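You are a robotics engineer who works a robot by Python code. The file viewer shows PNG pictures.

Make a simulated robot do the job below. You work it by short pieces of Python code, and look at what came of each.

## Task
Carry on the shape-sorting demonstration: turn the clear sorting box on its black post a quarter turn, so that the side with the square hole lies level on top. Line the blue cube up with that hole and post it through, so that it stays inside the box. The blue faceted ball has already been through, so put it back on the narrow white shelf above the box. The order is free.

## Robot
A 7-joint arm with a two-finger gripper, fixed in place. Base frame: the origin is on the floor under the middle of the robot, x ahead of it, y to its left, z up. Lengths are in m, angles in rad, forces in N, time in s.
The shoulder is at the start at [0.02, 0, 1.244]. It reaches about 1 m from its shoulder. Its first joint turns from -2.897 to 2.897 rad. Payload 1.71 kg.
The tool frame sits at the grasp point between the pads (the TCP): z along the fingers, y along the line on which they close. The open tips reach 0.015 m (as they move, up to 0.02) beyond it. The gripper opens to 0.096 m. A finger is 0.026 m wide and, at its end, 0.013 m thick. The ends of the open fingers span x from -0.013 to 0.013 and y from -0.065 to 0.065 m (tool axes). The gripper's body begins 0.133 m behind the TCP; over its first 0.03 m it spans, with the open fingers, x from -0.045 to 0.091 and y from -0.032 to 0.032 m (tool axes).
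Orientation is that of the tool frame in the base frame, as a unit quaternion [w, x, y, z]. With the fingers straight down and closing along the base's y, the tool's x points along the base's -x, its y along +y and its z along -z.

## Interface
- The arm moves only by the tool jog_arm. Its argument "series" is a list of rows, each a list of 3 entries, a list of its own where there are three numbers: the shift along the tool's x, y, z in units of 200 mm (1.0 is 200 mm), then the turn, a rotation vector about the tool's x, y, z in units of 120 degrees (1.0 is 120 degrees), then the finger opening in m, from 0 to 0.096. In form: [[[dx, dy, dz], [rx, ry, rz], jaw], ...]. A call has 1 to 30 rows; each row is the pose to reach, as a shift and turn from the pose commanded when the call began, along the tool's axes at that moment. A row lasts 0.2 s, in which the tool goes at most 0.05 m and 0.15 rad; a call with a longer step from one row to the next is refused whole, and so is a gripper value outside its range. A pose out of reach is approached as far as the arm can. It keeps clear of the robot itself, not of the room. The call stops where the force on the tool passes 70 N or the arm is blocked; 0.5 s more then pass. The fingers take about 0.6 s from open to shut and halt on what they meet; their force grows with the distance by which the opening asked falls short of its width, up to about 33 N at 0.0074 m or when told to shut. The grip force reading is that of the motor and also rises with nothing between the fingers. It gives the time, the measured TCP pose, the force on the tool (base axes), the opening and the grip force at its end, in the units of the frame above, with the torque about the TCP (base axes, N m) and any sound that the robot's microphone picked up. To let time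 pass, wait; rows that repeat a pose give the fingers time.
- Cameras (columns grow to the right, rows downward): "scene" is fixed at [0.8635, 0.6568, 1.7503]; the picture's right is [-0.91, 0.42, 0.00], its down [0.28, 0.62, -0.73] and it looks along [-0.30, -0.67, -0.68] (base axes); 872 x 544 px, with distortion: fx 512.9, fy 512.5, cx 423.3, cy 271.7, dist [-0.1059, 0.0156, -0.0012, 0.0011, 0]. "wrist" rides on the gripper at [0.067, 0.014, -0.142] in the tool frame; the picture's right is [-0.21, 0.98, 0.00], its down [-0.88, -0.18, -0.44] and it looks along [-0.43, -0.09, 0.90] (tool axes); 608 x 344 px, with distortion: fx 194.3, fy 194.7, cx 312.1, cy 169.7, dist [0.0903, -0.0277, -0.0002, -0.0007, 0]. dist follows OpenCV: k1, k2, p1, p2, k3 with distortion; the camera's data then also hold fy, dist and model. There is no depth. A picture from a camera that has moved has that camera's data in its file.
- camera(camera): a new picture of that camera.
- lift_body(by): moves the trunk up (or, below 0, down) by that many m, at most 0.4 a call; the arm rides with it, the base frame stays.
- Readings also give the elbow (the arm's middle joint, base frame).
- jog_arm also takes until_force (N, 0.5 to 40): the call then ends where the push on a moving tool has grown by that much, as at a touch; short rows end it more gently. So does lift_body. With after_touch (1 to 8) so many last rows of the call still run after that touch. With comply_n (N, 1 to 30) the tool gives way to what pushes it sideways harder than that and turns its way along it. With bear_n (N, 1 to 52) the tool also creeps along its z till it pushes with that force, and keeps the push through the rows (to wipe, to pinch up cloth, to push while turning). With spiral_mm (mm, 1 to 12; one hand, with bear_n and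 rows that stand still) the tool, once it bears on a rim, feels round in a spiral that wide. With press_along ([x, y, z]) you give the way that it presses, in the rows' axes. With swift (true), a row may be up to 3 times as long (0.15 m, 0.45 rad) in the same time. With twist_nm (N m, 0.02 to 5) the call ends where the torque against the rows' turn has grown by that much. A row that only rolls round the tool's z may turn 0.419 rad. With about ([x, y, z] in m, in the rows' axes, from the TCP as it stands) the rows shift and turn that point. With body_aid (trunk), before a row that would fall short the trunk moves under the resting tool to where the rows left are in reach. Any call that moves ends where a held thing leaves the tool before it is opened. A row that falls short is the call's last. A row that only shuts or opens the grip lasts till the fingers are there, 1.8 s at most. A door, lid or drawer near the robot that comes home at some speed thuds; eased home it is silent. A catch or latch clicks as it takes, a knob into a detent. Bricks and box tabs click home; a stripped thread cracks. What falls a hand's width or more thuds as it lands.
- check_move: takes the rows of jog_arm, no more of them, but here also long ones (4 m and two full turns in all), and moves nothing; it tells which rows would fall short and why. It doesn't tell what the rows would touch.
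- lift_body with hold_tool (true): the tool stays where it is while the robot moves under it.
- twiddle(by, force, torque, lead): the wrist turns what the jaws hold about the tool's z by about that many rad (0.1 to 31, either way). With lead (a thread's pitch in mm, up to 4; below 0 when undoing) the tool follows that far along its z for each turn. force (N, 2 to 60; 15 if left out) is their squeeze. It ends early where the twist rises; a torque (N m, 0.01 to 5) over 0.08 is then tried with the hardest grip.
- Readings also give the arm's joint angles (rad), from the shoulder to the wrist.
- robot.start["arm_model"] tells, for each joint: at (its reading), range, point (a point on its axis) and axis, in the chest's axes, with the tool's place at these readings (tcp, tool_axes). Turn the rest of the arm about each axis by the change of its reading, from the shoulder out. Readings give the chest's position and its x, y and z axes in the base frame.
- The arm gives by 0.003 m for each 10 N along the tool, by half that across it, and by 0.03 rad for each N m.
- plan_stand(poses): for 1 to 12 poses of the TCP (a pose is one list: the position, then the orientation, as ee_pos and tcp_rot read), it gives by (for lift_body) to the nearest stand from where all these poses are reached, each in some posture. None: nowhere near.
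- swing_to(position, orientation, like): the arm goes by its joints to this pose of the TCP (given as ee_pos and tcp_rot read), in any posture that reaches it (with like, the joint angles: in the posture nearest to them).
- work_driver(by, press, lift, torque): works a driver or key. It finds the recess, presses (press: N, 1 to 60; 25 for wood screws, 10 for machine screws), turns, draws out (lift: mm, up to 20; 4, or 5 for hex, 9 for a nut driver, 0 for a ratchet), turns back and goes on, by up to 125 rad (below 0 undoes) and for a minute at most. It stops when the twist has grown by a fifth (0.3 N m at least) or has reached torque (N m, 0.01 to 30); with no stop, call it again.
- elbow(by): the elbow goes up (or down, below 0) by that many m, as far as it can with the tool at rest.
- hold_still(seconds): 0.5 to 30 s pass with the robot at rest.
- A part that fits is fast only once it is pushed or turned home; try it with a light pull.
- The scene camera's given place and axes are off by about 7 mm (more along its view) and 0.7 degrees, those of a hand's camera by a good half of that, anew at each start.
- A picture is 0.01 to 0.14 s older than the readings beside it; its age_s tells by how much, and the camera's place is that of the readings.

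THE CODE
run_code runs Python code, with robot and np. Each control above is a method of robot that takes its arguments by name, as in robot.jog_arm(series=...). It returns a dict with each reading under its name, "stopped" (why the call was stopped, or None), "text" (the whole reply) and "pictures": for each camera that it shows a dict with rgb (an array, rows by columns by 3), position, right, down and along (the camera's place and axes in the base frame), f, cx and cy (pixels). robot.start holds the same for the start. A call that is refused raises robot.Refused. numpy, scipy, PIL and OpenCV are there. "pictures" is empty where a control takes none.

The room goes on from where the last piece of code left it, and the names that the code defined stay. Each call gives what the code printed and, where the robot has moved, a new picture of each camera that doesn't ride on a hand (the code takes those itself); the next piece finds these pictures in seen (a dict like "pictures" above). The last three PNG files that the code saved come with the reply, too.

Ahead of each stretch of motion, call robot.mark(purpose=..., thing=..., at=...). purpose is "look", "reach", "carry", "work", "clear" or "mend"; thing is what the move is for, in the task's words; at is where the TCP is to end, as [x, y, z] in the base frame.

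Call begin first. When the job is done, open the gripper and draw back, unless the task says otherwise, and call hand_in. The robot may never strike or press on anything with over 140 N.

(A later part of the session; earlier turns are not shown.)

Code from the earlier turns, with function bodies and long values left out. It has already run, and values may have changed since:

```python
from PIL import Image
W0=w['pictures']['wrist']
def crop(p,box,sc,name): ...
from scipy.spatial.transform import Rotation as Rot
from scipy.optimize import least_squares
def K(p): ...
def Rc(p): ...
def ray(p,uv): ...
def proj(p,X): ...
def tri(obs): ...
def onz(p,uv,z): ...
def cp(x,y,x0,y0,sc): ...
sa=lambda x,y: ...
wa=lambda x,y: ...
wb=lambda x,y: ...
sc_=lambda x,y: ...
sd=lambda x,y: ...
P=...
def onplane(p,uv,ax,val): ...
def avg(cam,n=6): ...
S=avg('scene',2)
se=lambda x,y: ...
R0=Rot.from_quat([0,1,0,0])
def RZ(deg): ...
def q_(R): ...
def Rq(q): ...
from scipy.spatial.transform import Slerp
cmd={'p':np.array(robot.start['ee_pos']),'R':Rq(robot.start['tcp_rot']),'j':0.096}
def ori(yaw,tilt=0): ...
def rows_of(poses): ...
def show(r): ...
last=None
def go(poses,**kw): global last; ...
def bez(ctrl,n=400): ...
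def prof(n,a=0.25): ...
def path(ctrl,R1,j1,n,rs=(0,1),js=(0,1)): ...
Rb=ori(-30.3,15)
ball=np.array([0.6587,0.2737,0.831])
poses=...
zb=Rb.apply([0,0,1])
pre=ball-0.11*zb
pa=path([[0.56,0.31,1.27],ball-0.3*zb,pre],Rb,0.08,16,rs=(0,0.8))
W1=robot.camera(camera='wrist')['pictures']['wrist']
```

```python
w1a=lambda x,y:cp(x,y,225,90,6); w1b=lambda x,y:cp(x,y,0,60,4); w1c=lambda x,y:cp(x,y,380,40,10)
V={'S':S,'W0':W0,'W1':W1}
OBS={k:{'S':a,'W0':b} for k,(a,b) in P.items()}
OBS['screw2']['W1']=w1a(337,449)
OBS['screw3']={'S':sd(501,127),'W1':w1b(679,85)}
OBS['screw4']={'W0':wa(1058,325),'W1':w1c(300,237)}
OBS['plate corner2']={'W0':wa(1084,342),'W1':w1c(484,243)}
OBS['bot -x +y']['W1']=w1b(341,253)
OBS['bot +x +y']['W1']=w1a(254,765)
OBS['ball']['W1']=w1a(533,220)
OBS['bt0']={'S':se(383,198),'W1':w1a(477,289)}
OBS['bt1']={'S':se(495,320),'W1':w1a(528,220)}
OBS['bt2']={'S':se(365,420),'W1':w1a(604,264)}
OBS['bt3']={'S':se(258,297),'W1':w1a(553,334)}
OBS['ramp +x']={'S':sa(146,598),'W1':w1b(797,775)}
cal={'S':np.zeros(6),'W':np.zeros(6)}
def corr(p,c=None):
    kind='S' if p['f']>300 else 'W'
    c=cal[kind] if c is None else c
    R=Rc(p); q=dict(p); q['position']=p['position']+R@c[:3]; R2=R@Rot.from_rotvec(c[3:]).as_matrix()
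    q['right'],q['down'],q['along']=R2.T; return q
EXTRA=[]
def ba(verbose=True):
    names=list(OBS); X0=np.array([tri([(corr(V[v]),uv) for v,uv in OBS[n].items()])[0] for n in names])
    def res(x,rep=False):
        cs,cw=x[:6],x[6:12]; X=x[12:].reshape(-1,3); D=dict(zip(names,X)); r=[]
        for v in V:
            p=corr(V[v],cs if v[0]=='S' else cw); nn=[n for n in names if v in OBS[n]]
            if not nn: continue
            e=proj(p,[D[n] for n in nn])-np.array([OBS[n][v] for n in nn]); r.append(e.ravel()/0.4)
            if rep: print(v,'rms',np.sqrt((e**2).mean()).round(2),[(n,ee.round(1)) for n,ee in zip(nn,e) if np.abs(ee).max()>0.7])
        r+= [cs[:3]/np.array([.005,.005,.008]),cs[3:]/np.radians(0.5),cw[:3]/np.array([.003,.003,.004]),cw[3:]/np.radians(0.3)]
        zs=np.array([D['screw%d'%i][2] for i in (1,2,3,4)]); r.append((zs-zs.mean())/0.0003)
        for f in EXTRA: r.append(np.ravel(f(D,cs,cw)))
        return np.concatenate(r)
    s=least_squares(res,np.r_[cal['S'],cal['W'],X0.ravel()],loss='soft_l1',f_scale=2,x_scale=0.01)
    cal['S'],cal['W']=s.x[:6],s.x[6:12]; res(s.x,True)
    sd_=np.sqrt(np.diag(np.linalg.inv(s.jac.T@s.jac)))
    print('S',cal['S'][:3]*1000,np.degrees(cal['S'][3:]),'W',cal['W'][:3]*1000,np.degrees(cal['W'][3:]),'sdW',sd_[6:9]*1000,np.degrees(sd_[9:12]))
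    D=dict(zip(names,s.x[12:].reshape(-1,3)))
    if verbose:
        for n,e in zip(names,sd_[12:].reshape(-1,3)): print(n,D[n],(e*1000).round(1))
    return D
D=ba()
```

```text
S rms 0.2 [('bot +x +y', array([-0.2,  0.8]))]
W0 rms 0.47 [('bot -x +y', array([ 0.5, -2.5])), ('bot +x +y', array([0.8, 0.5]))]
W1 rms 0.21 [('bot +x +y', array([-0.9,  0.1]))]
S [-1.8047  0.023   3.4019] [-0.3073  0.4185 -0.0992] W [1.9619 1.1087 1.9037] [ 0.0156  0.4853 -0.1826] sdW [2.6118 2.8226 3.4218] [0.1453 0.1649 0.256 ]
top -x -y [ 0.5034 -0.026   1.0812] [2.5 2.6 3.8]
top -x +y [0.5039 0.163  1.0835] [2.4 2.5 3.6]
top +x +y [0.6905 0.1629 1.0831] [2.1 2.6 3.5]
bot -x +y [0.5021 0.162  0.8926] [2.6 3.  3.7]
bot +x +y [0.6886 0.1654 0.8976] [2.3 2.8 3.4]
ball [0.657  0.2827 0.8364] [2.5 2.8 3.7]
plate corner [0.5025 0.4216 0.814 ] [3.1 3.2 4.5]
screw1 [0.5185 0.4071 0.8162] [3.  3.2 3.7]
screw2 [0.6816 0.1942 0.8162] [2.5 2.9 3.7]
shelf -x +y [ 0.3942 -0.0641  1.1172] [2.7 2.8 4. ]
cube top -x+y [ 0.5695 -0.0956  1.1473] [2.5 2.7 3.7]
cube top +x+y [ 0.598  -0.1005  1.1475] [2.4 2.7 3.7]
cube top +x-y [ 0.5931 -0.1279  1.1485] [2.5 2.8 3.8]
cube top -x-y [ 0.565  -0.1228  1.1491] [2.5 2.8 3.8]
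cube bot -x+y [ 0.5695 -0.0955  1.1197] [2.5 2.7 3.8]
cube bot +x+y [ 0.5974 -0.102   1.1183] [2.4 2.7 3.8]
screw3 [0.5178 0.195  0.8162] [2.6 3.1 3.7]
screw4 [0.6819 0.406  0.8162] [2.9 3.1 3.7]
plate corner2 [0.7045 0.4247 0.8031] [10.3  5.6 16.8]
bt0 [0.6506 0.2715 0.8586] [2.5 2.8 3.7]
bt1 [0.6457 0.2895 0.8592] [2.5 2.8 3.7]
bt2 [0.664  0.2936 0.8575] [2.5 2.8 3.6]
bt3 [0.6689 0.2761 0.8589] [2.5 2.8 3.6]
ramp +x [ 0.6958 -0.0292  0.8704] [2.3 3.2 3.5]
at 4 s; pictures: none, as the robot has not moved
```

```python
def wpic(name):
    r=robot.camera(camera='wrist'); p=r['pictures']['wrist']; src=r if 'ee_pos' in r else last
    p['ee']=(np.array(src['ee_pos']),Rq(src['tcp_rot'])); V[name]=p; return p
g=np.array([0.6560,0.2832,0.8405])
robot.mark(purpose='reach',thing='blue faceted ball',at=g.tolist())
pa=path([g-0.05*zb,g],Rb,0.07,6)
go(pa)
W2=wpic('W2'); crop(W2,(200,70,440,240),5,'a.png')
S2=robot.camera(camera='scene')['pictures']['scene']; crop(S2,(395,420,505,520),9,'b.png')
print(proj(corr(W2),[D['ball'],last['ee_pos']]))
```

```text
max step 0.01988454800579879 5.898059818321144e-17
t: 6.1
ee_pos: [0.6553, 0.2833, 0.8402]
tcp_rot: [0.124, 0.259, 0.957, -0.035]
ft_force: [-0.5, 0.0, -0.5]
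torque: [-0.03, -0.04, -0.05]
width: 0.0696
grip_force: 0.1
joint angles: [-0.63, 1.271, -0.222, 1.178, -0.058, 0.571, 1.154]
elbow: [0.3441, 0.2273, 1.3272]
joints allow a turn about the tool's z of: [2.443, -4.712]
trunk travel left (down, up): [-0.323, 0.063]
chest position: [0.0207, 0.0007, 1.2446]
chest axes: [[0.9999, -0.0001, -0.0168], [0.0001, 1.0, -0.0001], [0.0168, 0.0001, 0.9999]]
err mm [-0.7  0.1 -0.3] deg [-0.0398  0.2452 -0.008 ]
[[309.0276 163.1055]
 [308.3777 164.5456]]
at 6 s; pictures: scene, a.png, b.png
```

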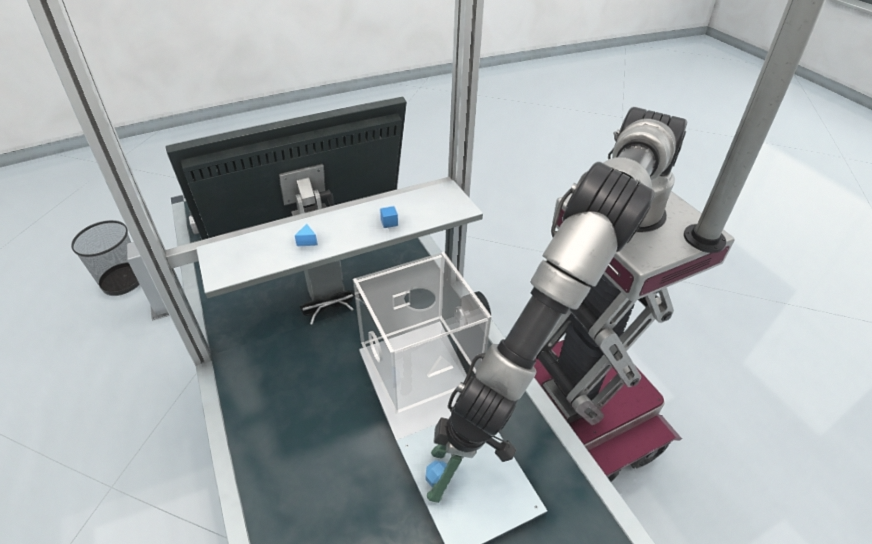

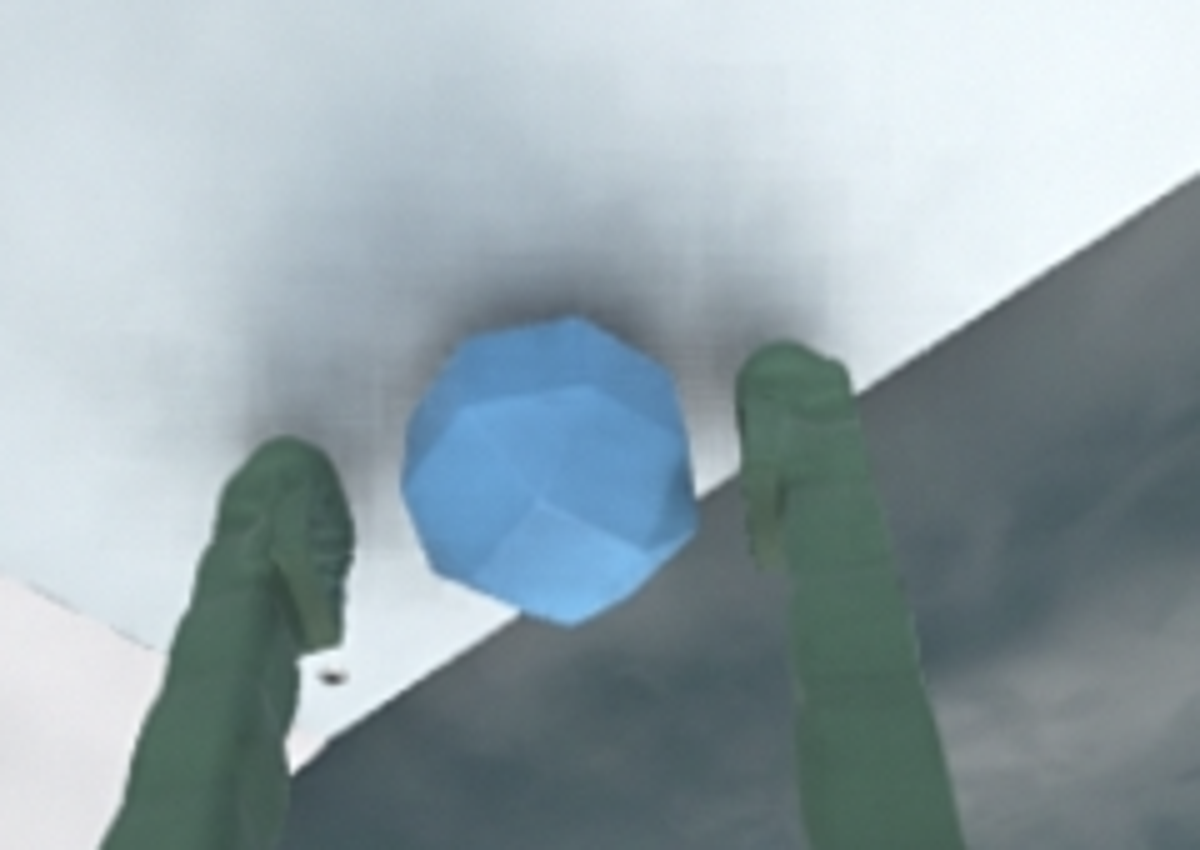

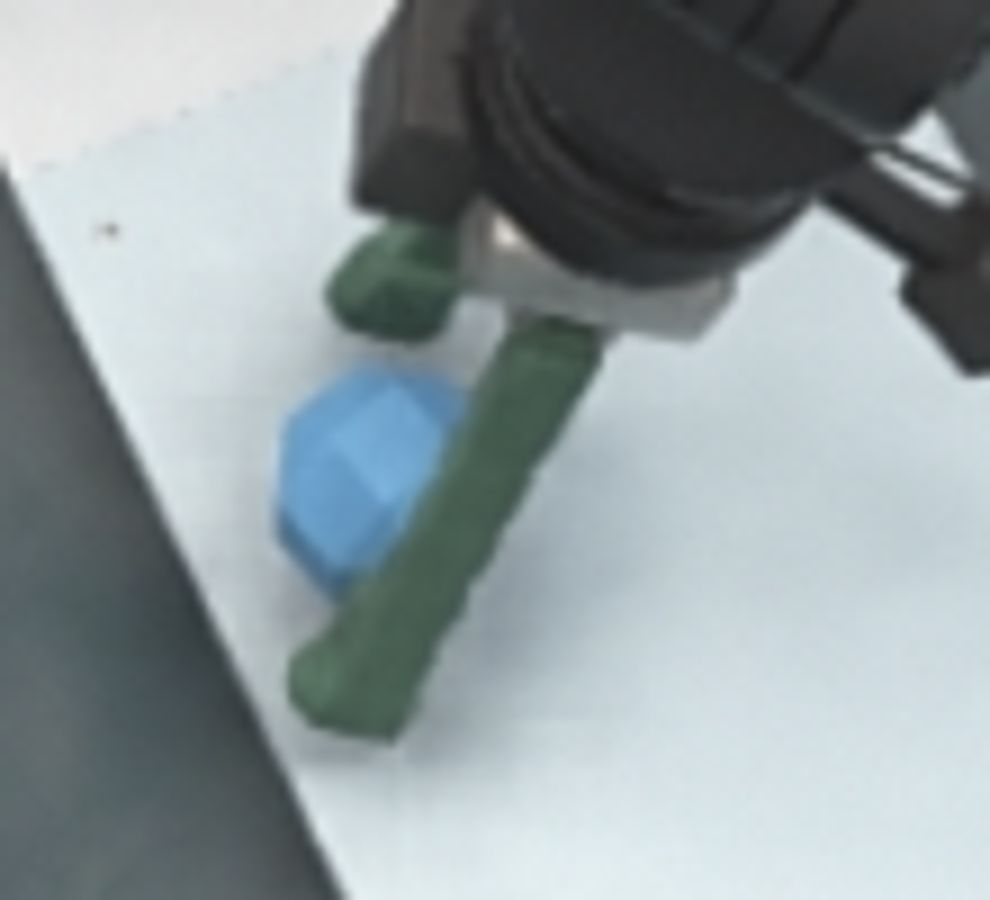

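```python
go([(g,Rb,0.037)])
grasp_ee=np.array(last['ee_pos'])
W3=wpic('W3'); crop(W3,(200,70,440,240),5,'a.png'); crop(W2,(0,0,608,344),2,'b.png')
```

```text
t: 6.6
ee_pos: [0.6551, 0.2835, 0.8402]
tcp_rot: [0.124, 0.259, 0.957, -0.035]
ft_force: [0.3, -0.2, -0.4]
mean force: [-0.06, -0.04, 0.32]
torque: [-0.02, -0.01, 0.0]
width: 0.0456
grip_force: 24.1
joint angles: [-0.63, 1.271, -0.22, 1.176, -0.056, 0.572, 1.154]
elbow: [0.3441, 0.2273, 1.3272]
joints allow a turn about the tool's z of: [2.443, -4.712]
trunk travel left (down, up): [-0.323, 0.063]
chest position: [0.0206, 0.0007, 1.2446]
chest axes: [[0.9999, -0.0001, -0.0167], [0.0001, 1.0, -0.0001], [0.0167, 0.0001, 0.9999]]
err mm [-0.9  0.3 -0.3] deg [-0.0398  0.2452 -0.008 ]
at 7 s; pictures: scene, a.png, b.png
```

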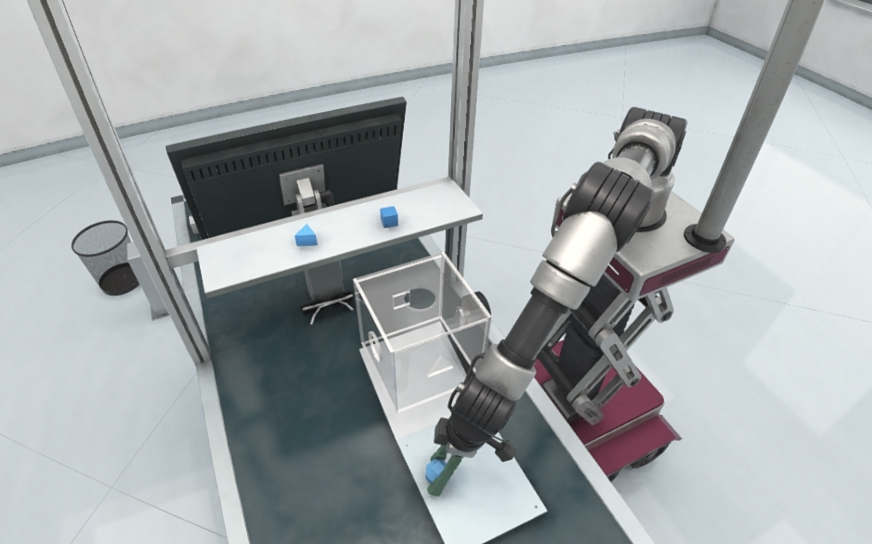

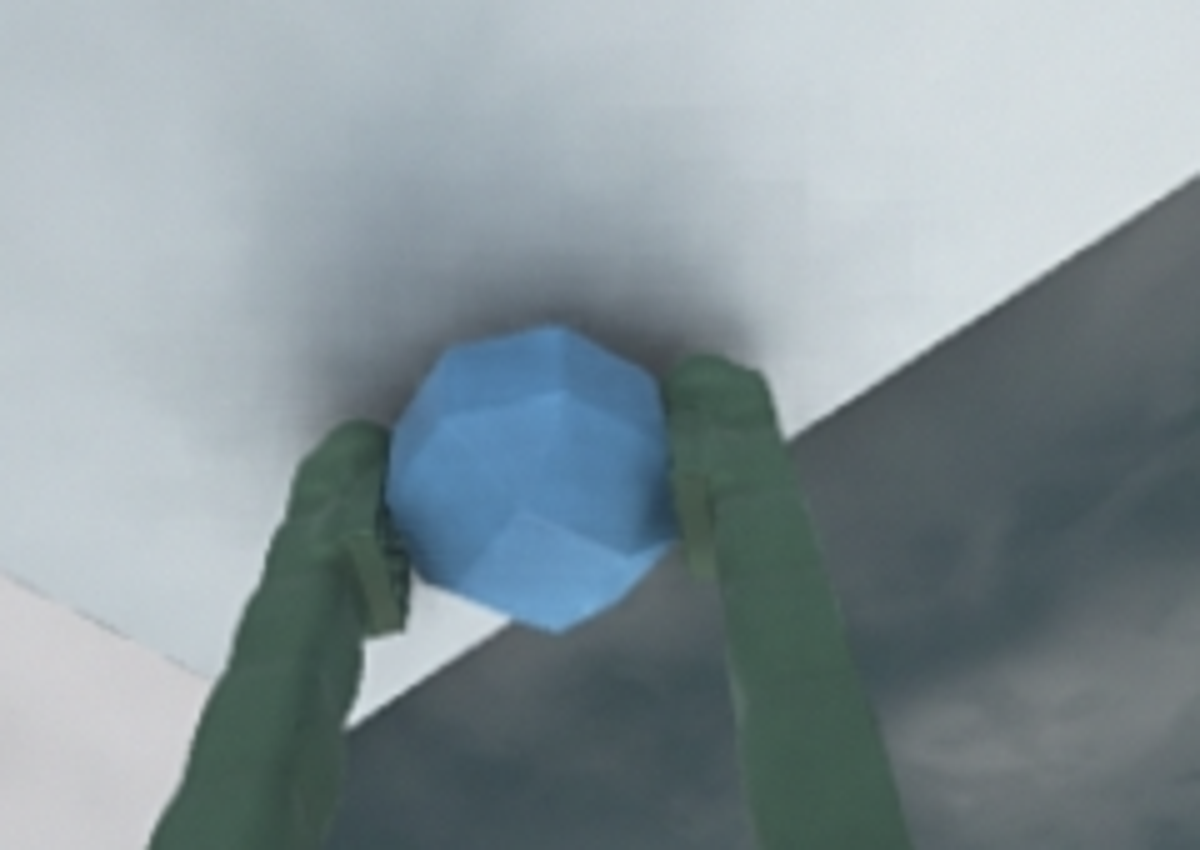

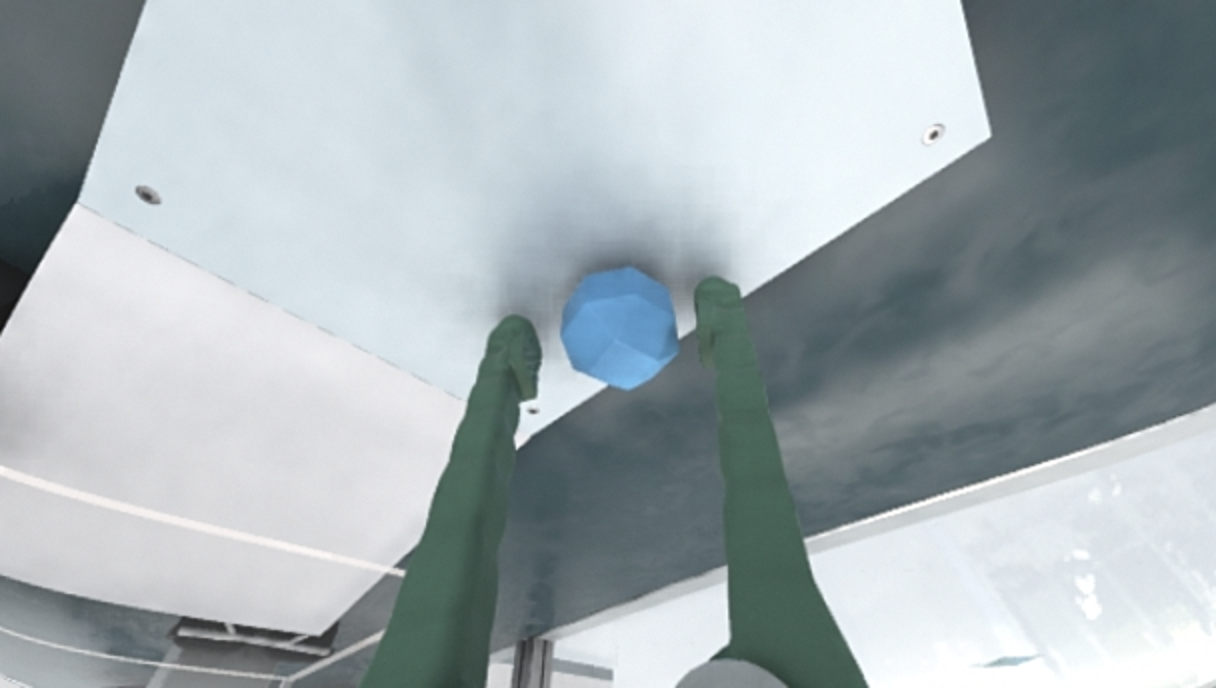

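```python
w2a=lambda x,y:cp(x,y,200,70,5); wf=lambda x,y:cp(x,y,0,0,2)
OBS['screw2']['W2']=w2a(331,677); OBS['screw3']['W2']=wf(147.5,195); OBS['screw4']['W2']=wf(933.5,134)
OBS['plate corner2']['W2']=wf(991,136); OBS['ramp +x']['W2']=wf(322,636)
OBS['bt0']['W2']=w2a(468,587);OBS['bt1']['W2']=w2a(540,502);OBS['bt2']['W2']=w2a(648,553);OBS['bt3']['W2']=w2a(570,628)
D=ba()
Rp=ori(-60,15); up=np.array([0.668,-0.130,1.172])
pa=path([[0.645,0.30,1.2],[0.65,0.25,1.26],[0.665,-0.10,1.29],up],Rp,0.037,22,rs=(0.1,0.9))
print(robot.check_move(series=rows_of(pa))['text'])
for p in pa: print(p[0])
```

```text
S rms 0.21 [('bot +x +y', array([-0.2,  0.7]))]
W0 rms 0.49 [('bot -x +y', array([ 0.4, -2.5])), ('bot +x +y', array([0.8, 0.6]))]
W1 rms 0.43 [('bot +x +y', array([-1. ,  0.1])), ('bt2', array([0.8, 0.3])), ('ramp +x', array([ 1.2, -0.3]))]
W2 rms 0.24 []
S [ 1.9641 -2.1379  3.5969] [-0.5646  0.2279  0.0726] W [ 3.3973 -1.0345  3.2468] [-0.0837  0.4533  0.0621] sdW [2.4048 2.4726 3.2849] [0.098  0.1204 0.2013]
top -x -y [ 0.5027 -0.0261  1.0774] [1.9 2.5 3.7]
top -x +y [0.5035 0.164  1.081 ] [2.  2.4 3.5]
top +x +y [0.6902 0.1634 1.0811] [1.8 2.6 3.5]
bot -x +y [0.502  0.1629 0.889 ] [2.  2.8 3.5]
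bot +x +y [0.6893 0.166  0.8949] [1.9 2.8 3.4]
ball [0.658  0.284  0.8338] [2.1 2.7 3.6]
plate corner [0.5036 0.4234 0.8116] [2.7 2.8 4.3]
screw1 [0.519  0.4083 0.8114] [2.6 2.9 3.3]
screw2 [0.6832 0.1943 0.8114] [2.  2.7 3.3]
shelf -x +y [ 0.3929 -0.0645  1.1126] [1.9 2.7 3.8]
cube top -x+y [ 0.5686 -0.0961  1.1438] [1.8 2.6 3.6]
cube top +x+y [ 0.5971 -0.1011  1.1442] [1.8 2.6 3.6]
cube top +x-y [ 0.5922 -0.1287  1.145 ] [1.8 2.7 3.6]
cube top -x-y [ 0.564  -0.1235  1.1455] [1.8 2.7 3.6]
cube bot -x+y [ 0.5687 -0.0961  1.116 ] [1.8 2.6 3.7]
cube bot +x+y [ 0.5966 -0.1027  1.1148] [1.8 2.6 3.7]
screw3 [0.5184 0.1959 0.8112] [2.  2.8 3.3]
screw4 [0.6847 0.4082 0.8113] [2.5 2.8 3.3]
plate corner2 [0.701  0.4237 0.8095] [2.7 2.9 3.6]
bt0 [0.6511 0.2729 0.8578] [2.1 2.7 3.4]
bt1 [0.6467 0.2911 0.8572] [2.2 2.7 3.4]
bt2 [0.6649 0.2957 0.8571] [2.2 2.7 3.4]
bt3 [0.6695 0.2771 0.8571] [2.1 2.7 3.3]
ramp +x [ 0.6974 -0.0294  0.8666] [1.7 3.  3.3]
max step 0.04129295679648503 0.035944150219456746
every row is in reach
[0.6558 0.2835 0.8464]
[0.6553 0.2842 0.8635]
[0.6545 0.2851 0.8905]
[0.6536 0.2856 0.9252]
[0.6526 0.2851 0.9649]
[0.6517 0.2828 1.0061]
[0.651  0.2778 1.047 ]
[0.6506 0.2688 1.0873]
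[0.6506 0.2542 1.1259]
[0.651  0.2328 1.1611]
[0.652  0.204  1.1907]
[0.6533 0.1696 1.2132]
[0.655  0.1314 1.2288]
[0.6568 0.0913 1.2385]
[0.6587 0.0504 1.243 ]
[0.6606 0.0091 1.2428]
[ 0.6626 -0.0318  1.2376]
[ 0.6645 -0.0698  1.227 ]
[ 0.6661 -0.1006  1.2112]
[ 0.6673 -0.1201  1.1926]
[ 0.6678 -0.1283  1.1776]
[ 0.668 -0.13   1.172]
at 7 s; pictures: scene
```

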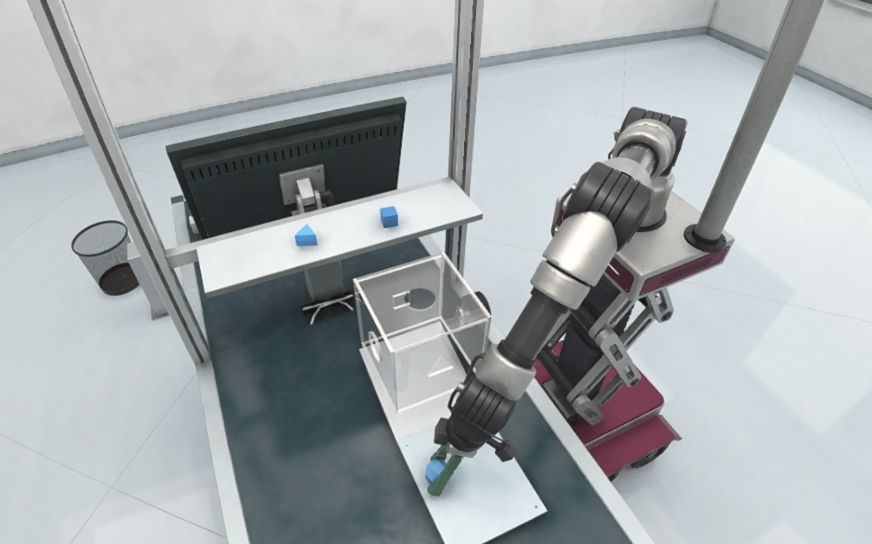

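```python
robot.mark(purpose='carry',thing='blue faceted ball',at=[0.668,-0.130,1.145])
go(pa)
W4=wpic('W4'); crop(W4,(0,0,608,344),2,'a.png')
S4=robot.camera(camera='scene')['pictures']['scene']; crop(S4,(280,140,420,260),8,'b.png')
```

```text
t: 11.4
ee_pos: [0.6657, -0.1313, 1.1723]
tcp_rot: [0.115, 0.498, 0.857, -0.063]
ft_force: [0.6, 0.7, -0.1]
torque: [-0.03, -0.04, 0.0]
width: 0.045
grip_force: 32.3
joint angles: [-0.101, 0.668, -0.374, 1.379, 0.038, 0.937, 0.859]
elbow: [0.2969, 0.0164, 1.5345]
joints allow a turn about the tool's z of: [2.618, -4.363]
trunk travel left (down, up): [-0.323, 0.063]
chest position: [0.0205, 0.0005, 1.2446]
chest axes: [[0.9999, -0.0001, -0.0167], [0.0001, 1.0, 0.0001], [0.0167, -0.0001, 0.9999]]
err mm [-2.3 -1.3  0.3] deg [ 0.1287 -0.3595 -0.272 ]
at 11 s; pictures: scene, a.png, b.png
```

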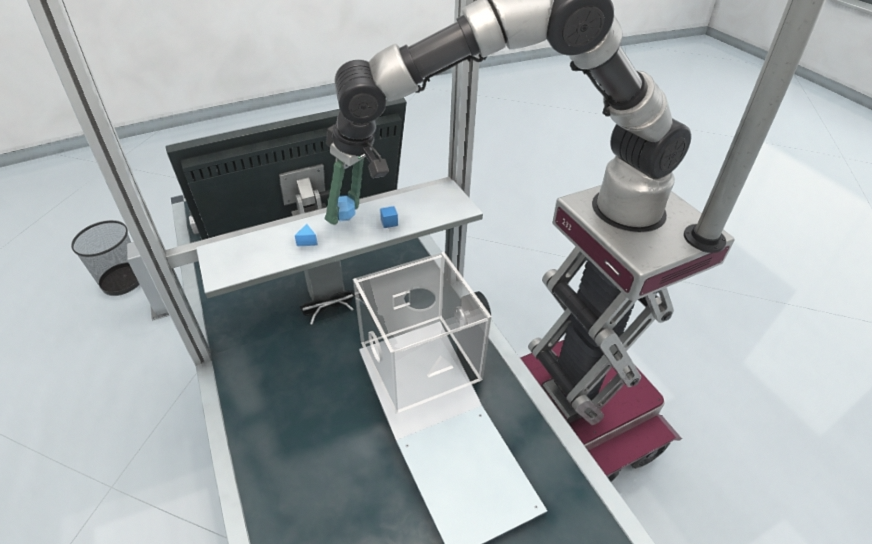

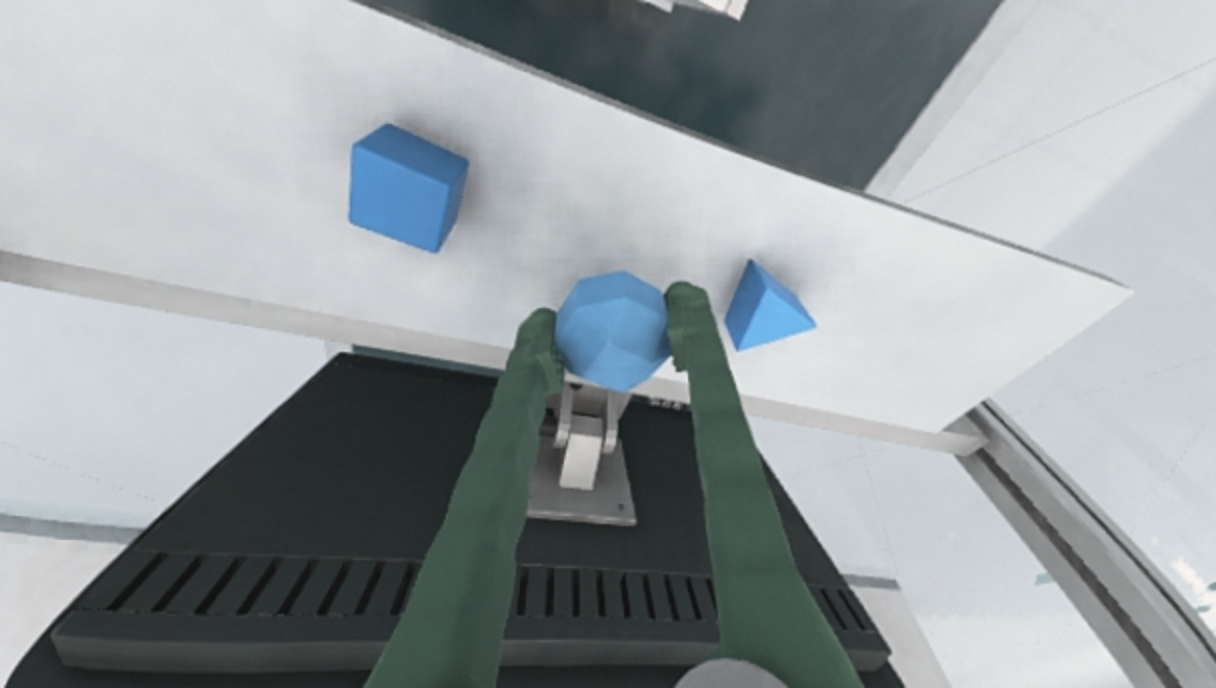

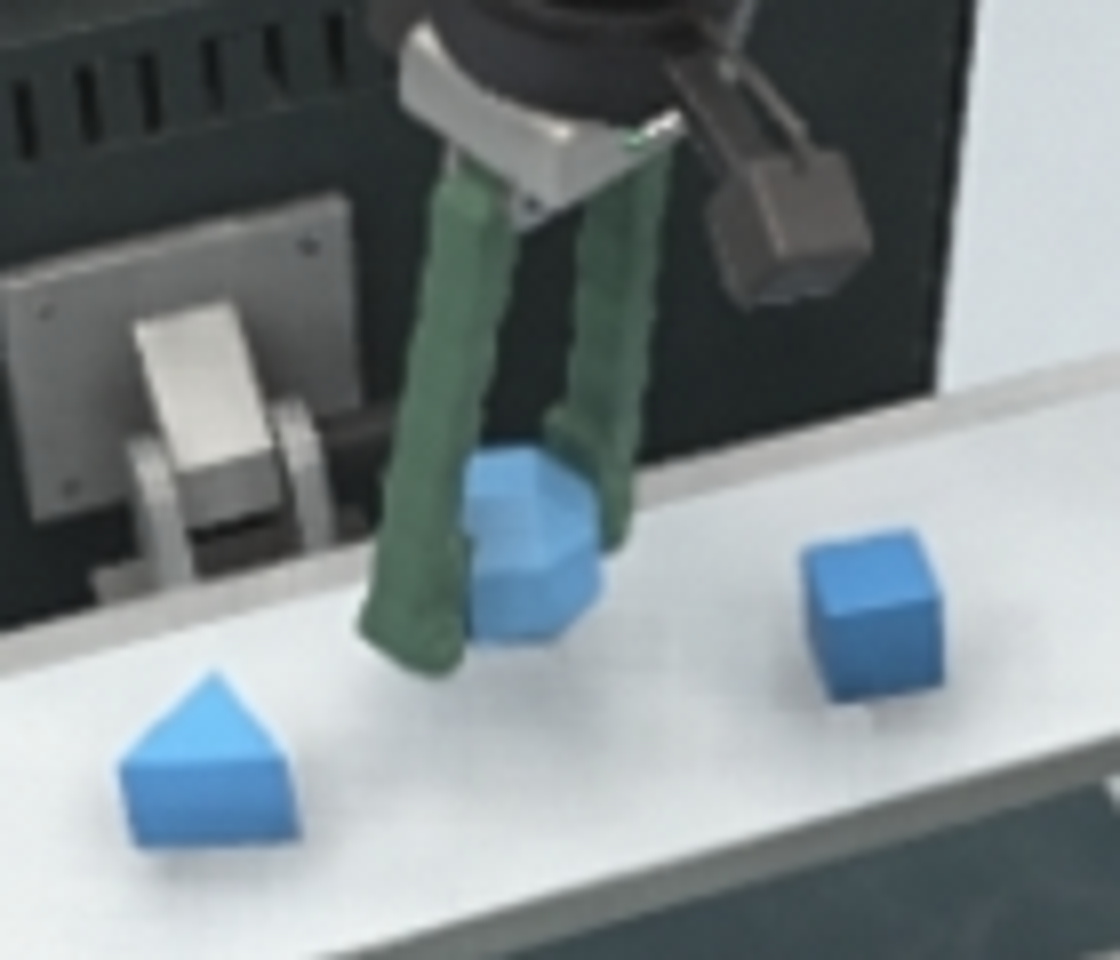

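```python
pa=[(np.array([0.668,-0.130,z]),Rp,0.037) for z in [1.167,1.162,1.157,1.153,1.150,1.148,1.146,1.144,1.142,1.140,1.138]]
go(pa,until_force=2.5)
W5=wpic('W5'); crop(W5,(0,0,608,344),2,'a.png')
S5=robot.camera(camera='scene')['pictures']['scene']; crop(S5,(280,150,420,270),8,'b.png')
```

```text
t: 13.8
ee_pos: [0.6664, -0.1291, 1.1463]
tcp_rot: [0.116, 0.497, 0.858, -0.064]
ft_force: [0.9, -0.3, 2.9]
torque: [0.02, 0.02, 0.0]
width: 0.045
grip_force: 32.4
joint angles: [-0.101, 0.696, -0.368, 1.412, 0.045, 0.878, 0.862]
elbow: [0.3059, 0.0163, 1.5313]
joints allow a turn about the tool's z of: [2.618, -4.363]
trunk travel left (down, up): [-0.323, 0.063]
chest position: [0.0204, 0.0007, 1.2446]
chest axes: [[0.9999, 0.0, -0.0166], [0.0, 1.0, 0.0], [0.0166, 0.0, 0.9999]]
stopped in row 9: the force on the tool changed by as much as was asked; the commanded pose now lies on the row's line, as far along as the tool got
err mm [0. 0. 0.] deg [0. 0. 0.]
at 14 s; pictures: scene, a.png, b.png
```

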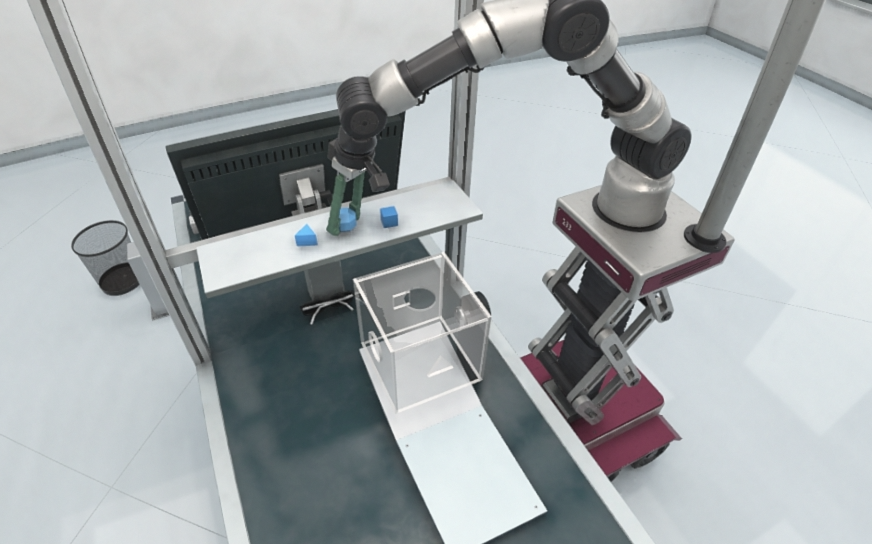

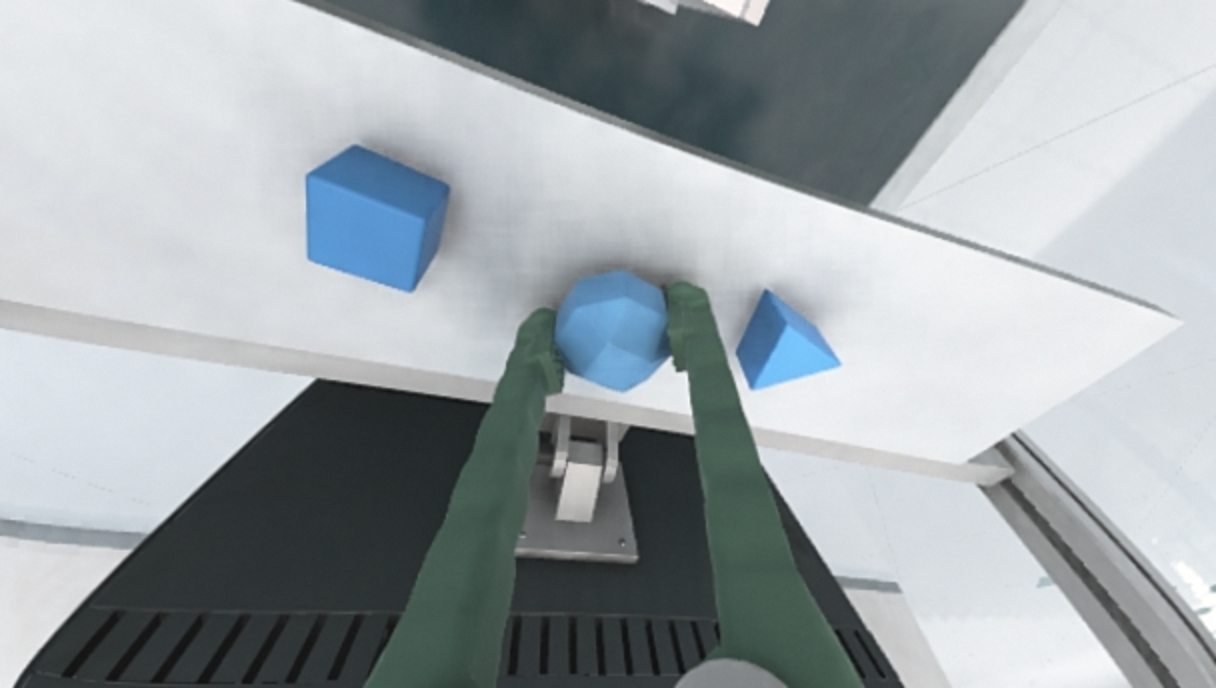

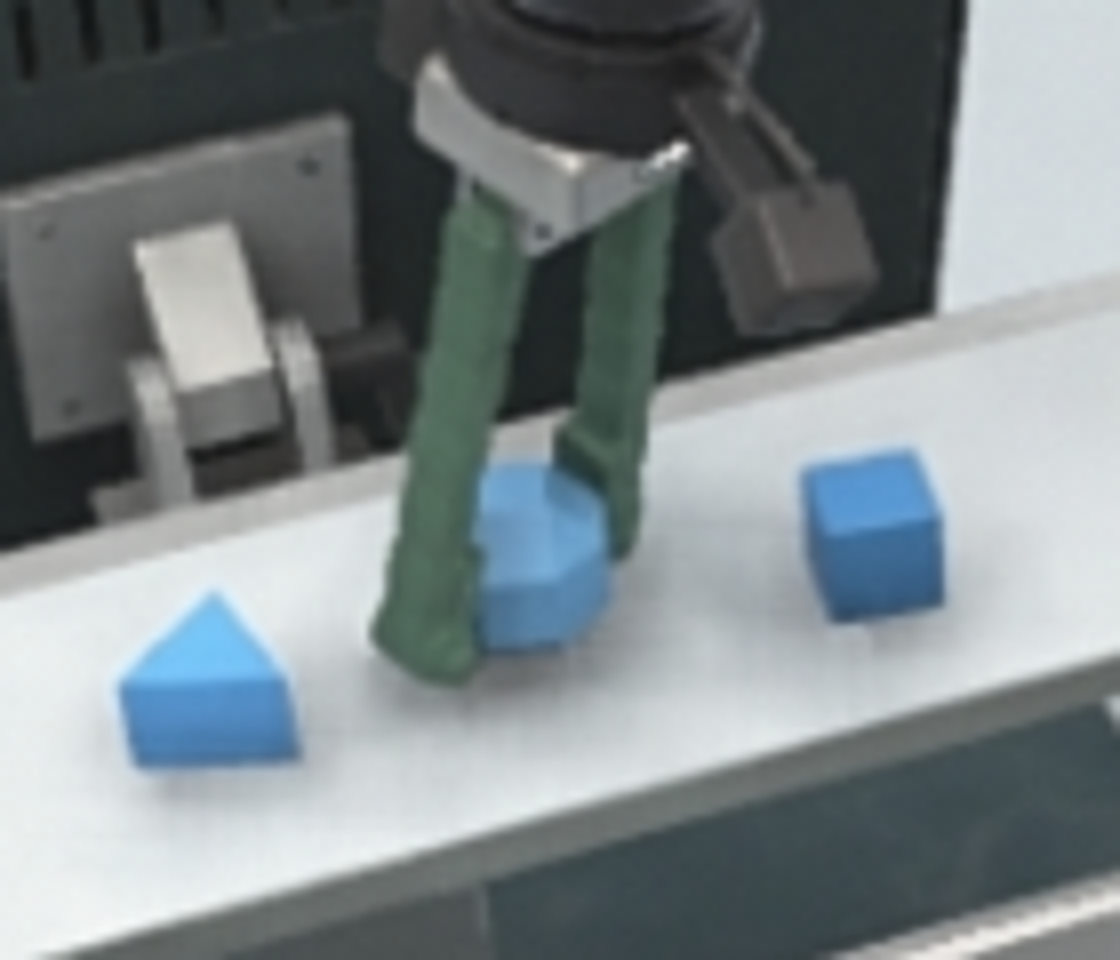

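```python
cmd.update(p=np.array([0.668,-0.130,1.1463]),R=Rp)
def multi(items,name):
    ims=[]
    for p,box,sc in items:
        im=Image.fromarray(p['rgb']).crop(box); ims.append(im.resize((int(im.width*sc),int(im.height*sc)),Image.BICUBIC))
    o=Image.new('RGB',(sum(i.width for i in ims),max(i.height for i in ims))); x=0
    for i in ims: o.paste(i,(x,0)); x+=i.width
    o.save(name)
multi([(W4,(165,55,245,135),8),(W4,(345,115,425,195),8)],'a.png')
multi([(W5,(148,68,228,148),8),(W5,(355,130,435,210),8)],'b.png')
multi([(S,(372,200,404,232),20),(S,(290,220,322,252),20)],'c.png')
```

```text
at 14 s; pictures: a.png, b.png, c.png
```

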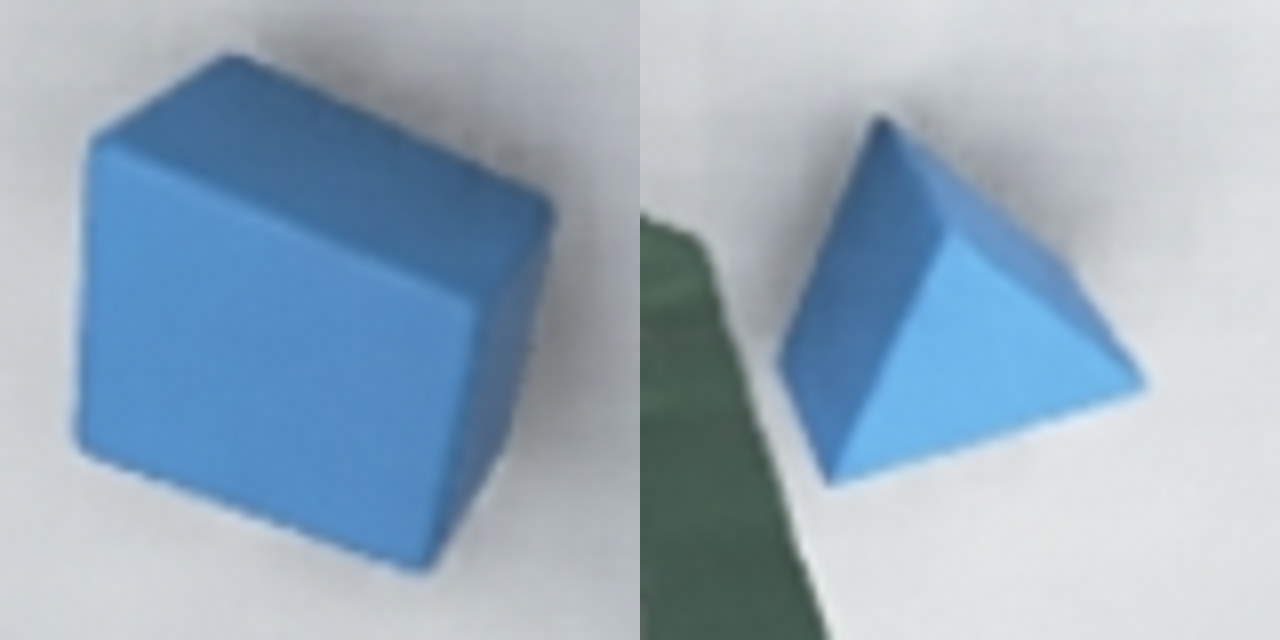

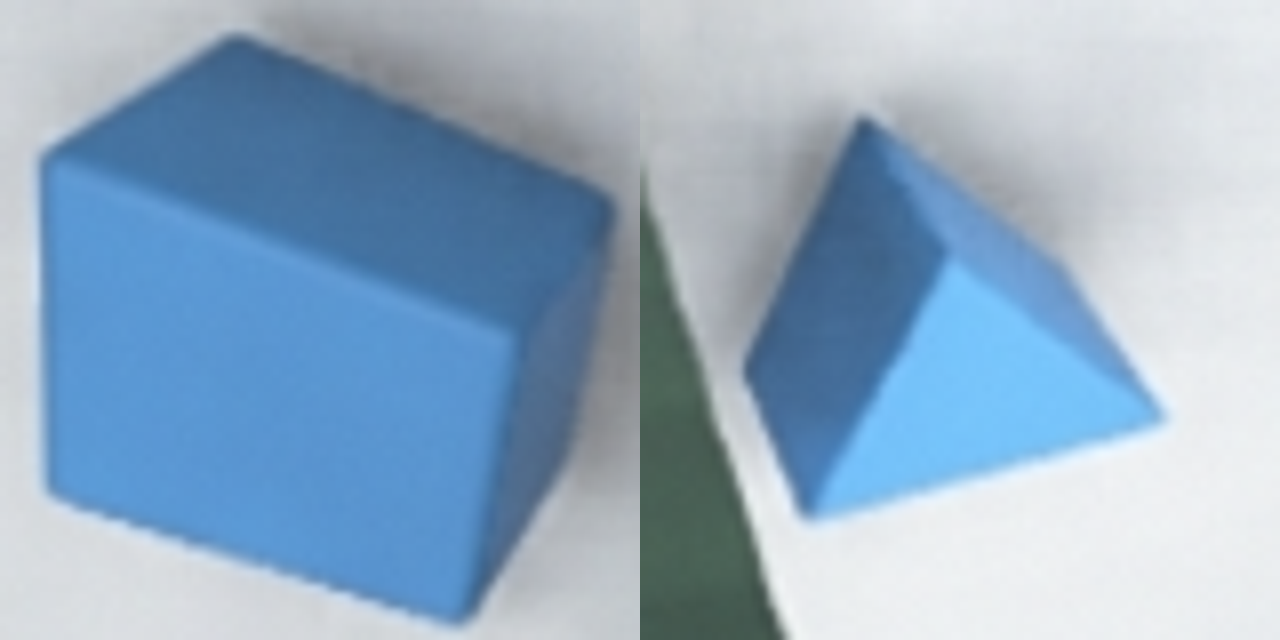

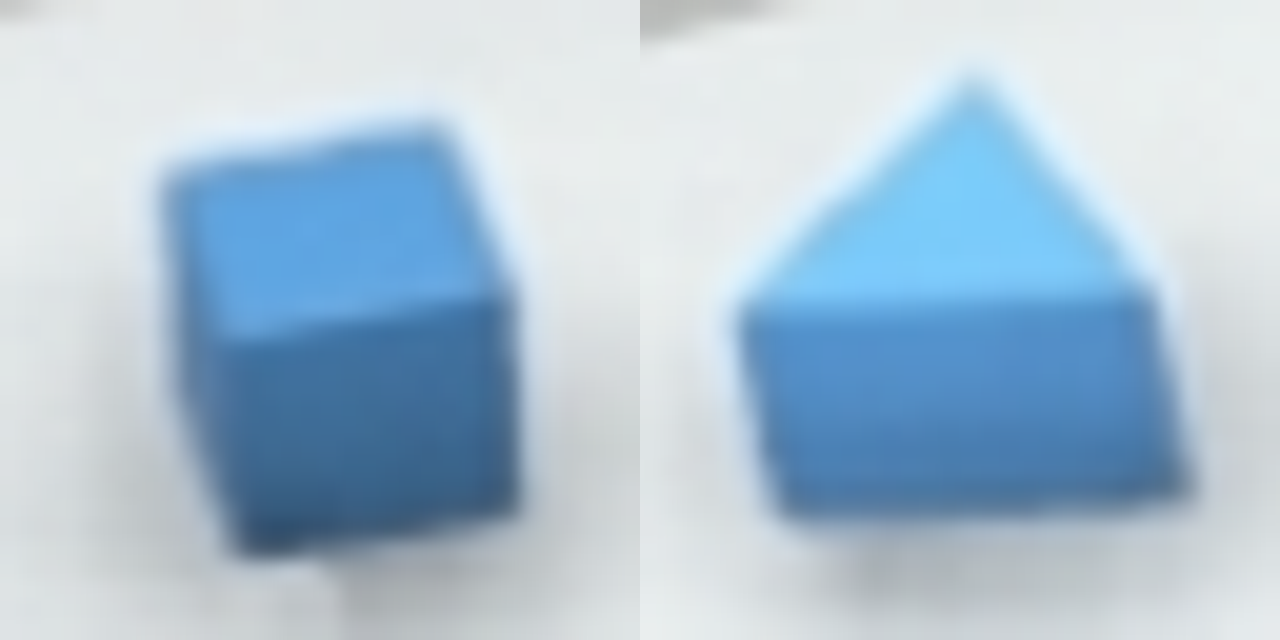

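```python
a4=lambda x,y:cp(x,y,165,55,8); b4=lambda x,y:cp(x-640,y,345,115,8); a5=lambda x,y:cp(x,y,148,68,8); b5=lambda x,y:cp(x-640,y,355,130,8)
aS=lambda x,y:cp(x,y,372,200,20); bS=lambda x,y:cp(x-640,y,290,220,20)
def add(n,**kw): OBS.setdefault(n,{}).update(kw)
add('cube top -x+y',W4=a4(88,141),W5=a5(38,155),S=aS(520,290))
add('cube top +x+y',W4=a4(474,303),W5=a5(518,336),S=aS(225,343))
add('cube top +x-y',W4=a4(430,579),W5=a5(468,633),S=aS(160,172))
add('cube top -x-y',W4=a4(73,450),W5=a5(44,497),S=aS(447,118))
add('cube bot -x+y',W4=a4(232,47),W5=a5(235,28),S=aS(524,512))
add('cube bot +x+y',W4=a4(558,203),W5=a5(619,201),S=aS(232,566))
add('pr top a',W4=b4(948,231),W5=b5(950,255),S=bS(1155,290))
add('pr top b',W4=b4(1150,383),W5=b5(1171,419),S=bS(732,318),W0=wb(799,878))
add('pr top c',W4=b4(829,489),W5=b5(808,525),S=bS(977,65),W0=wb(711,844))
add('pr bot a',W4=b4(880,111),W5=b5(862,110),S=bS(1198,497),W0=wb(823,767))
add('pr bot c',W4=b4(775,363),W5=b5(742,370))
add('shelf +x +y',W4=wf(1135,292),W5=wf(1184,322),S=sc_(103,533))
add('vesa +x',S=sc_(398,57),W0=wb(318,938),W4=wf(636,523),W5=wf(638,560))
D=ba()
for W,pts in [(W4,[(353,0),(868,196)]),(W5,[(293,0),(870,214)])]:
    print([onz(corr(W),wf(*q),D['pr bot a'][2]) for q in pts])
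```

```text
S rms 0.24 [('bot +x +y', array([-0.2,  0.7]))]
W0 rms 0.47 [('bot -x +y', array([ 0.4, -2.5])), ('bot +x +y', array([0.9, 0.7]))]
W1 rms 0.48 [('bot +x +y', array([-1.,  0.])), ('bt0', array([-0.1,  0.8])), ('bt2', array([0.9, 0.4])), ('ramp +x', array([ 1.3, -0.2]))]
W2 rms 0.22 []
W4 rms 0.6 [('cube top -x+y', array([ 0.7, -1.1])), ('cube top +x+y', array([ 1.3, -0.5])), ('cube top -x-y', array([ 0.7, -1. ])), ('cube bot -x+y', array([ 0.4, -0.8])), ('pr top a', array([ 0.1, -0.9]))]
W5 rms 0.44 [('cube top -x-y', array([-0.4,  0.7])), ('cube bot -x+y', array([-0.4,  0.8])), ('cube bot +x+y', array([-0.3,  0.7]))]
S [ 3.8028 -3.997   3.7466] [-0.6964  0.1136 -0.1271] W [ 2.0649 -3.5032  3.9708] [-0.0574  0.4707 -0.1981] sdW [1.5143 1.7061 3.1237] [0.0734 0.1033 0.1266]
top -x -y [ 0.5021 -0.0278  1.0752] [1.1 1.9 3.6]
top -x +y [0.502  0.1627 1.079 ] [1.2 1.7 3.6]
top +x +y [0.6892 0.1626 1.0788] [1.4 2.2 3.4]
bot -x +y [0.5004 0.1617 0.8866] [1.  2.1 3.4]
bot +x +y [0.6883 0.1655 0.8921] [1.3 2.3 3.2]
ball [0.6563 0.2837 0.8306] [1.3 2.  3.4]
plate corner [0.5006 0.4228 0.808 ] [1.6 1.8 4.1]
screw1 [0.5164 0.408  0.8089] [1.6 1.9 3.3]
screw2 [0.6818 0.194  0.8089] [1.2 2.  3.2]
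shelf -x +y [ 0.3923 -0.0667  1.1105] [1.  1.9 3.8]
cube top -x+y [ 0.5676 -0.0982  1.1419] [1.1 1.7 3.4]
cube top +x+y [ 0.5965 -0.1021  1.1413] [1.2 1.7 3.4]
cube top +x-y [ 0.5927 -0.1318  1.141 ] [1.2 1.8 3.4]
cube top -x-y [ 0.5638 -0.1264  1.1424] [1.2 1.7 3.4]
cube bot -x+y [ 0.5683 -0.0975  1.1138] [1.1 1.6 3.4]
cube bot +x+y [ 0.5968 -0.1024  1.1129] [1.1 1.7 3.4]
screw3 [0.5166 0.1949 0.8087] [1.  1.7 3.3]
screw4 [0.6822 0.4083 0.8089] [1.5 1.9 3.3]
plate corner2 [0.6979 0.4235 0.8077] [1.7 2.1 3.6]
bt0 [0.6495 0.2727 0.8552] [1.3 1.9 3.3]
bt1 [0.645  0.291  0.8546] [1.3 1.9 3.3]
bt2 [0.6633 0.2957 0.8545] [1.4 1.9 3.3]
bt3 [0.6679 0.277  0.8544] [1.4 1.9 3.3]
ramp +x [ 0.697  -0.0297  0.8646] [1.1 2.5 3.2]
pr top a [ 0.732  -0.106   1.1412] [1.4 2.  3.2]
pr top b [ 0.7694 -0.1192  1.1412] [1.4 2.1 3.2]
pr top c [ 0.7387 -0.1452  1.1421] [1.4 2.1 3.2]
pr bot a [ 0.7314 -0.1055  1.1159] [1.3 2.  3.3]
pr bot c [ 0.7446 -0.1515  1.1069] [4.1 4.5 6.5]
shelf +x +y [ 0.9499 -0.0652  1.1146] [1.7 2.5 3.2]
vesa +x [ 0.7493 -0.332   1.1462] [1.6 2.9 3.3]
[array([ 0.561 , -0.065 ,  1.1159]), array([ 0.7667, -0.0638,  1.1159])]
[array([ 0.5589, -0.0641,  1.1159]), array([ 0.7516, -0.0639,  1.1159])]
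at 14 s; pictures: none, as the robot has not moved
```

```python
robot.mark(purpose='clear',thing='blue faceted ball',at=[0.655,-0.105,1.205])
p0=cmd['p'].copy()
go([(p0,Rp,0.062)])
Rt=ori(-90,15); zt=Rt.apply([0,0,1]); zp=Rp.apply([0,0,1])
mid=np.array([0.60,-0.046,1.090]); pre=mid-0.05*zt
pa=path([p0-0.10*zp,pre-0.10*zt+[0.02,0,0],pre],Rt,0.056,10,rs=(0.25,0.85),js=(0.4,0.6))
for p in pa: print(p[0])
print(robot.check_move(series=rows_of(pa))['text'])
robot.mark(purpose='reach',thing='clear sorting box',at=[0.60,-0.050,1.074])
go(pa)
W6=wpic('W6'); crop(W6,(0,0,608,344),2,'a.png')
S6=robot.camera(camera='scene')['pictures']['scene']; crop(S6,(290,170,490,340),6,'b.png')
```

```text
t: 14.3
ee_pos: [0.6658, -0.1301, 1.1448]
tcp_rot: [0.114, 0.497, 0.858, -0.064]
ft_force: [0.2, -0.1, -0.9]
mean force: [0.23, 0.01, 0.66]
torque: [0.0, 0.0, -0.03]
width: 0.0619
grip_force: 0.0
joint angles: [-0.101, 0.696, -0.368, 1.414, 0.045, 0.876, 0.862]
elbow: [0.3059, 0.0163, 1.5313]
joints allow a turn about the tool's z of: [2.618, -4.363]
trunk travel left (down, up): [-0.323, 0.063]
chest position: [0.0205, 0.0006, 1.2446]
chest axes: [[0.9999, 0.0, -0.0166], [0.0, 1.0, 0.0], [0.0166, 0.0, 0.9999]]
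err mm [-2.2 -0.1 -1.5] deg [ 0.0816 -0.1838 -0.1372]
max step 0.02549424055158645 0.10595646228044854
[ 0.6669 -0.128   1.1539]
[ 0.6633 -0.1208  1.1729]
[ 0.6572 -0.1073  1.1936]
[ 0.6489 -0.0887  1.2089]
[ 0.6382 -0.0665  1.2149]
[ 0.6262 -0.0454  1.208 ]
[ 0.6152 -0.0323  1.1894]
[ 0.6067 -0.0288  1.1657]
[ 0.6016 -0.0313  1.1458]
[ 0.6    -0.0331  1.1383]
every row is in reach
t: 16.8
ee_pos: [0.5997, -0.0324, 1.1372]
tcp_rot: [0.09, 0.701, 0.702, -0.09]
ft_force: [-1.1, -0.4, 0.1]
torque: [-0.03, 0.02, -0.04]
width: 0.056
grip_force: 0.1
joint angles: [-0.407, 0.651, -0.529, 1.581, 0.066, 0.955, 1.511]
elbow: [0.275, 0.0888, 1.5442]
joints allow a turn about the tool's z of: [2.094, -5.236]
trunk travel left (down, up): [-0.323, 0.063]
chest position: [0.0208, 0.0005, 1.2446]
chest axes: [[0.9999, 0.0, -0.0169], [0.0, 1.0, 0.0001], [0.0169, -0.0001, 0.9999]]
err mm [-0.3     0.659  -1.0963] deg [0.3782 0.0106 0.0803]
at 17 s; pictures: scene, a.png, b.png
```

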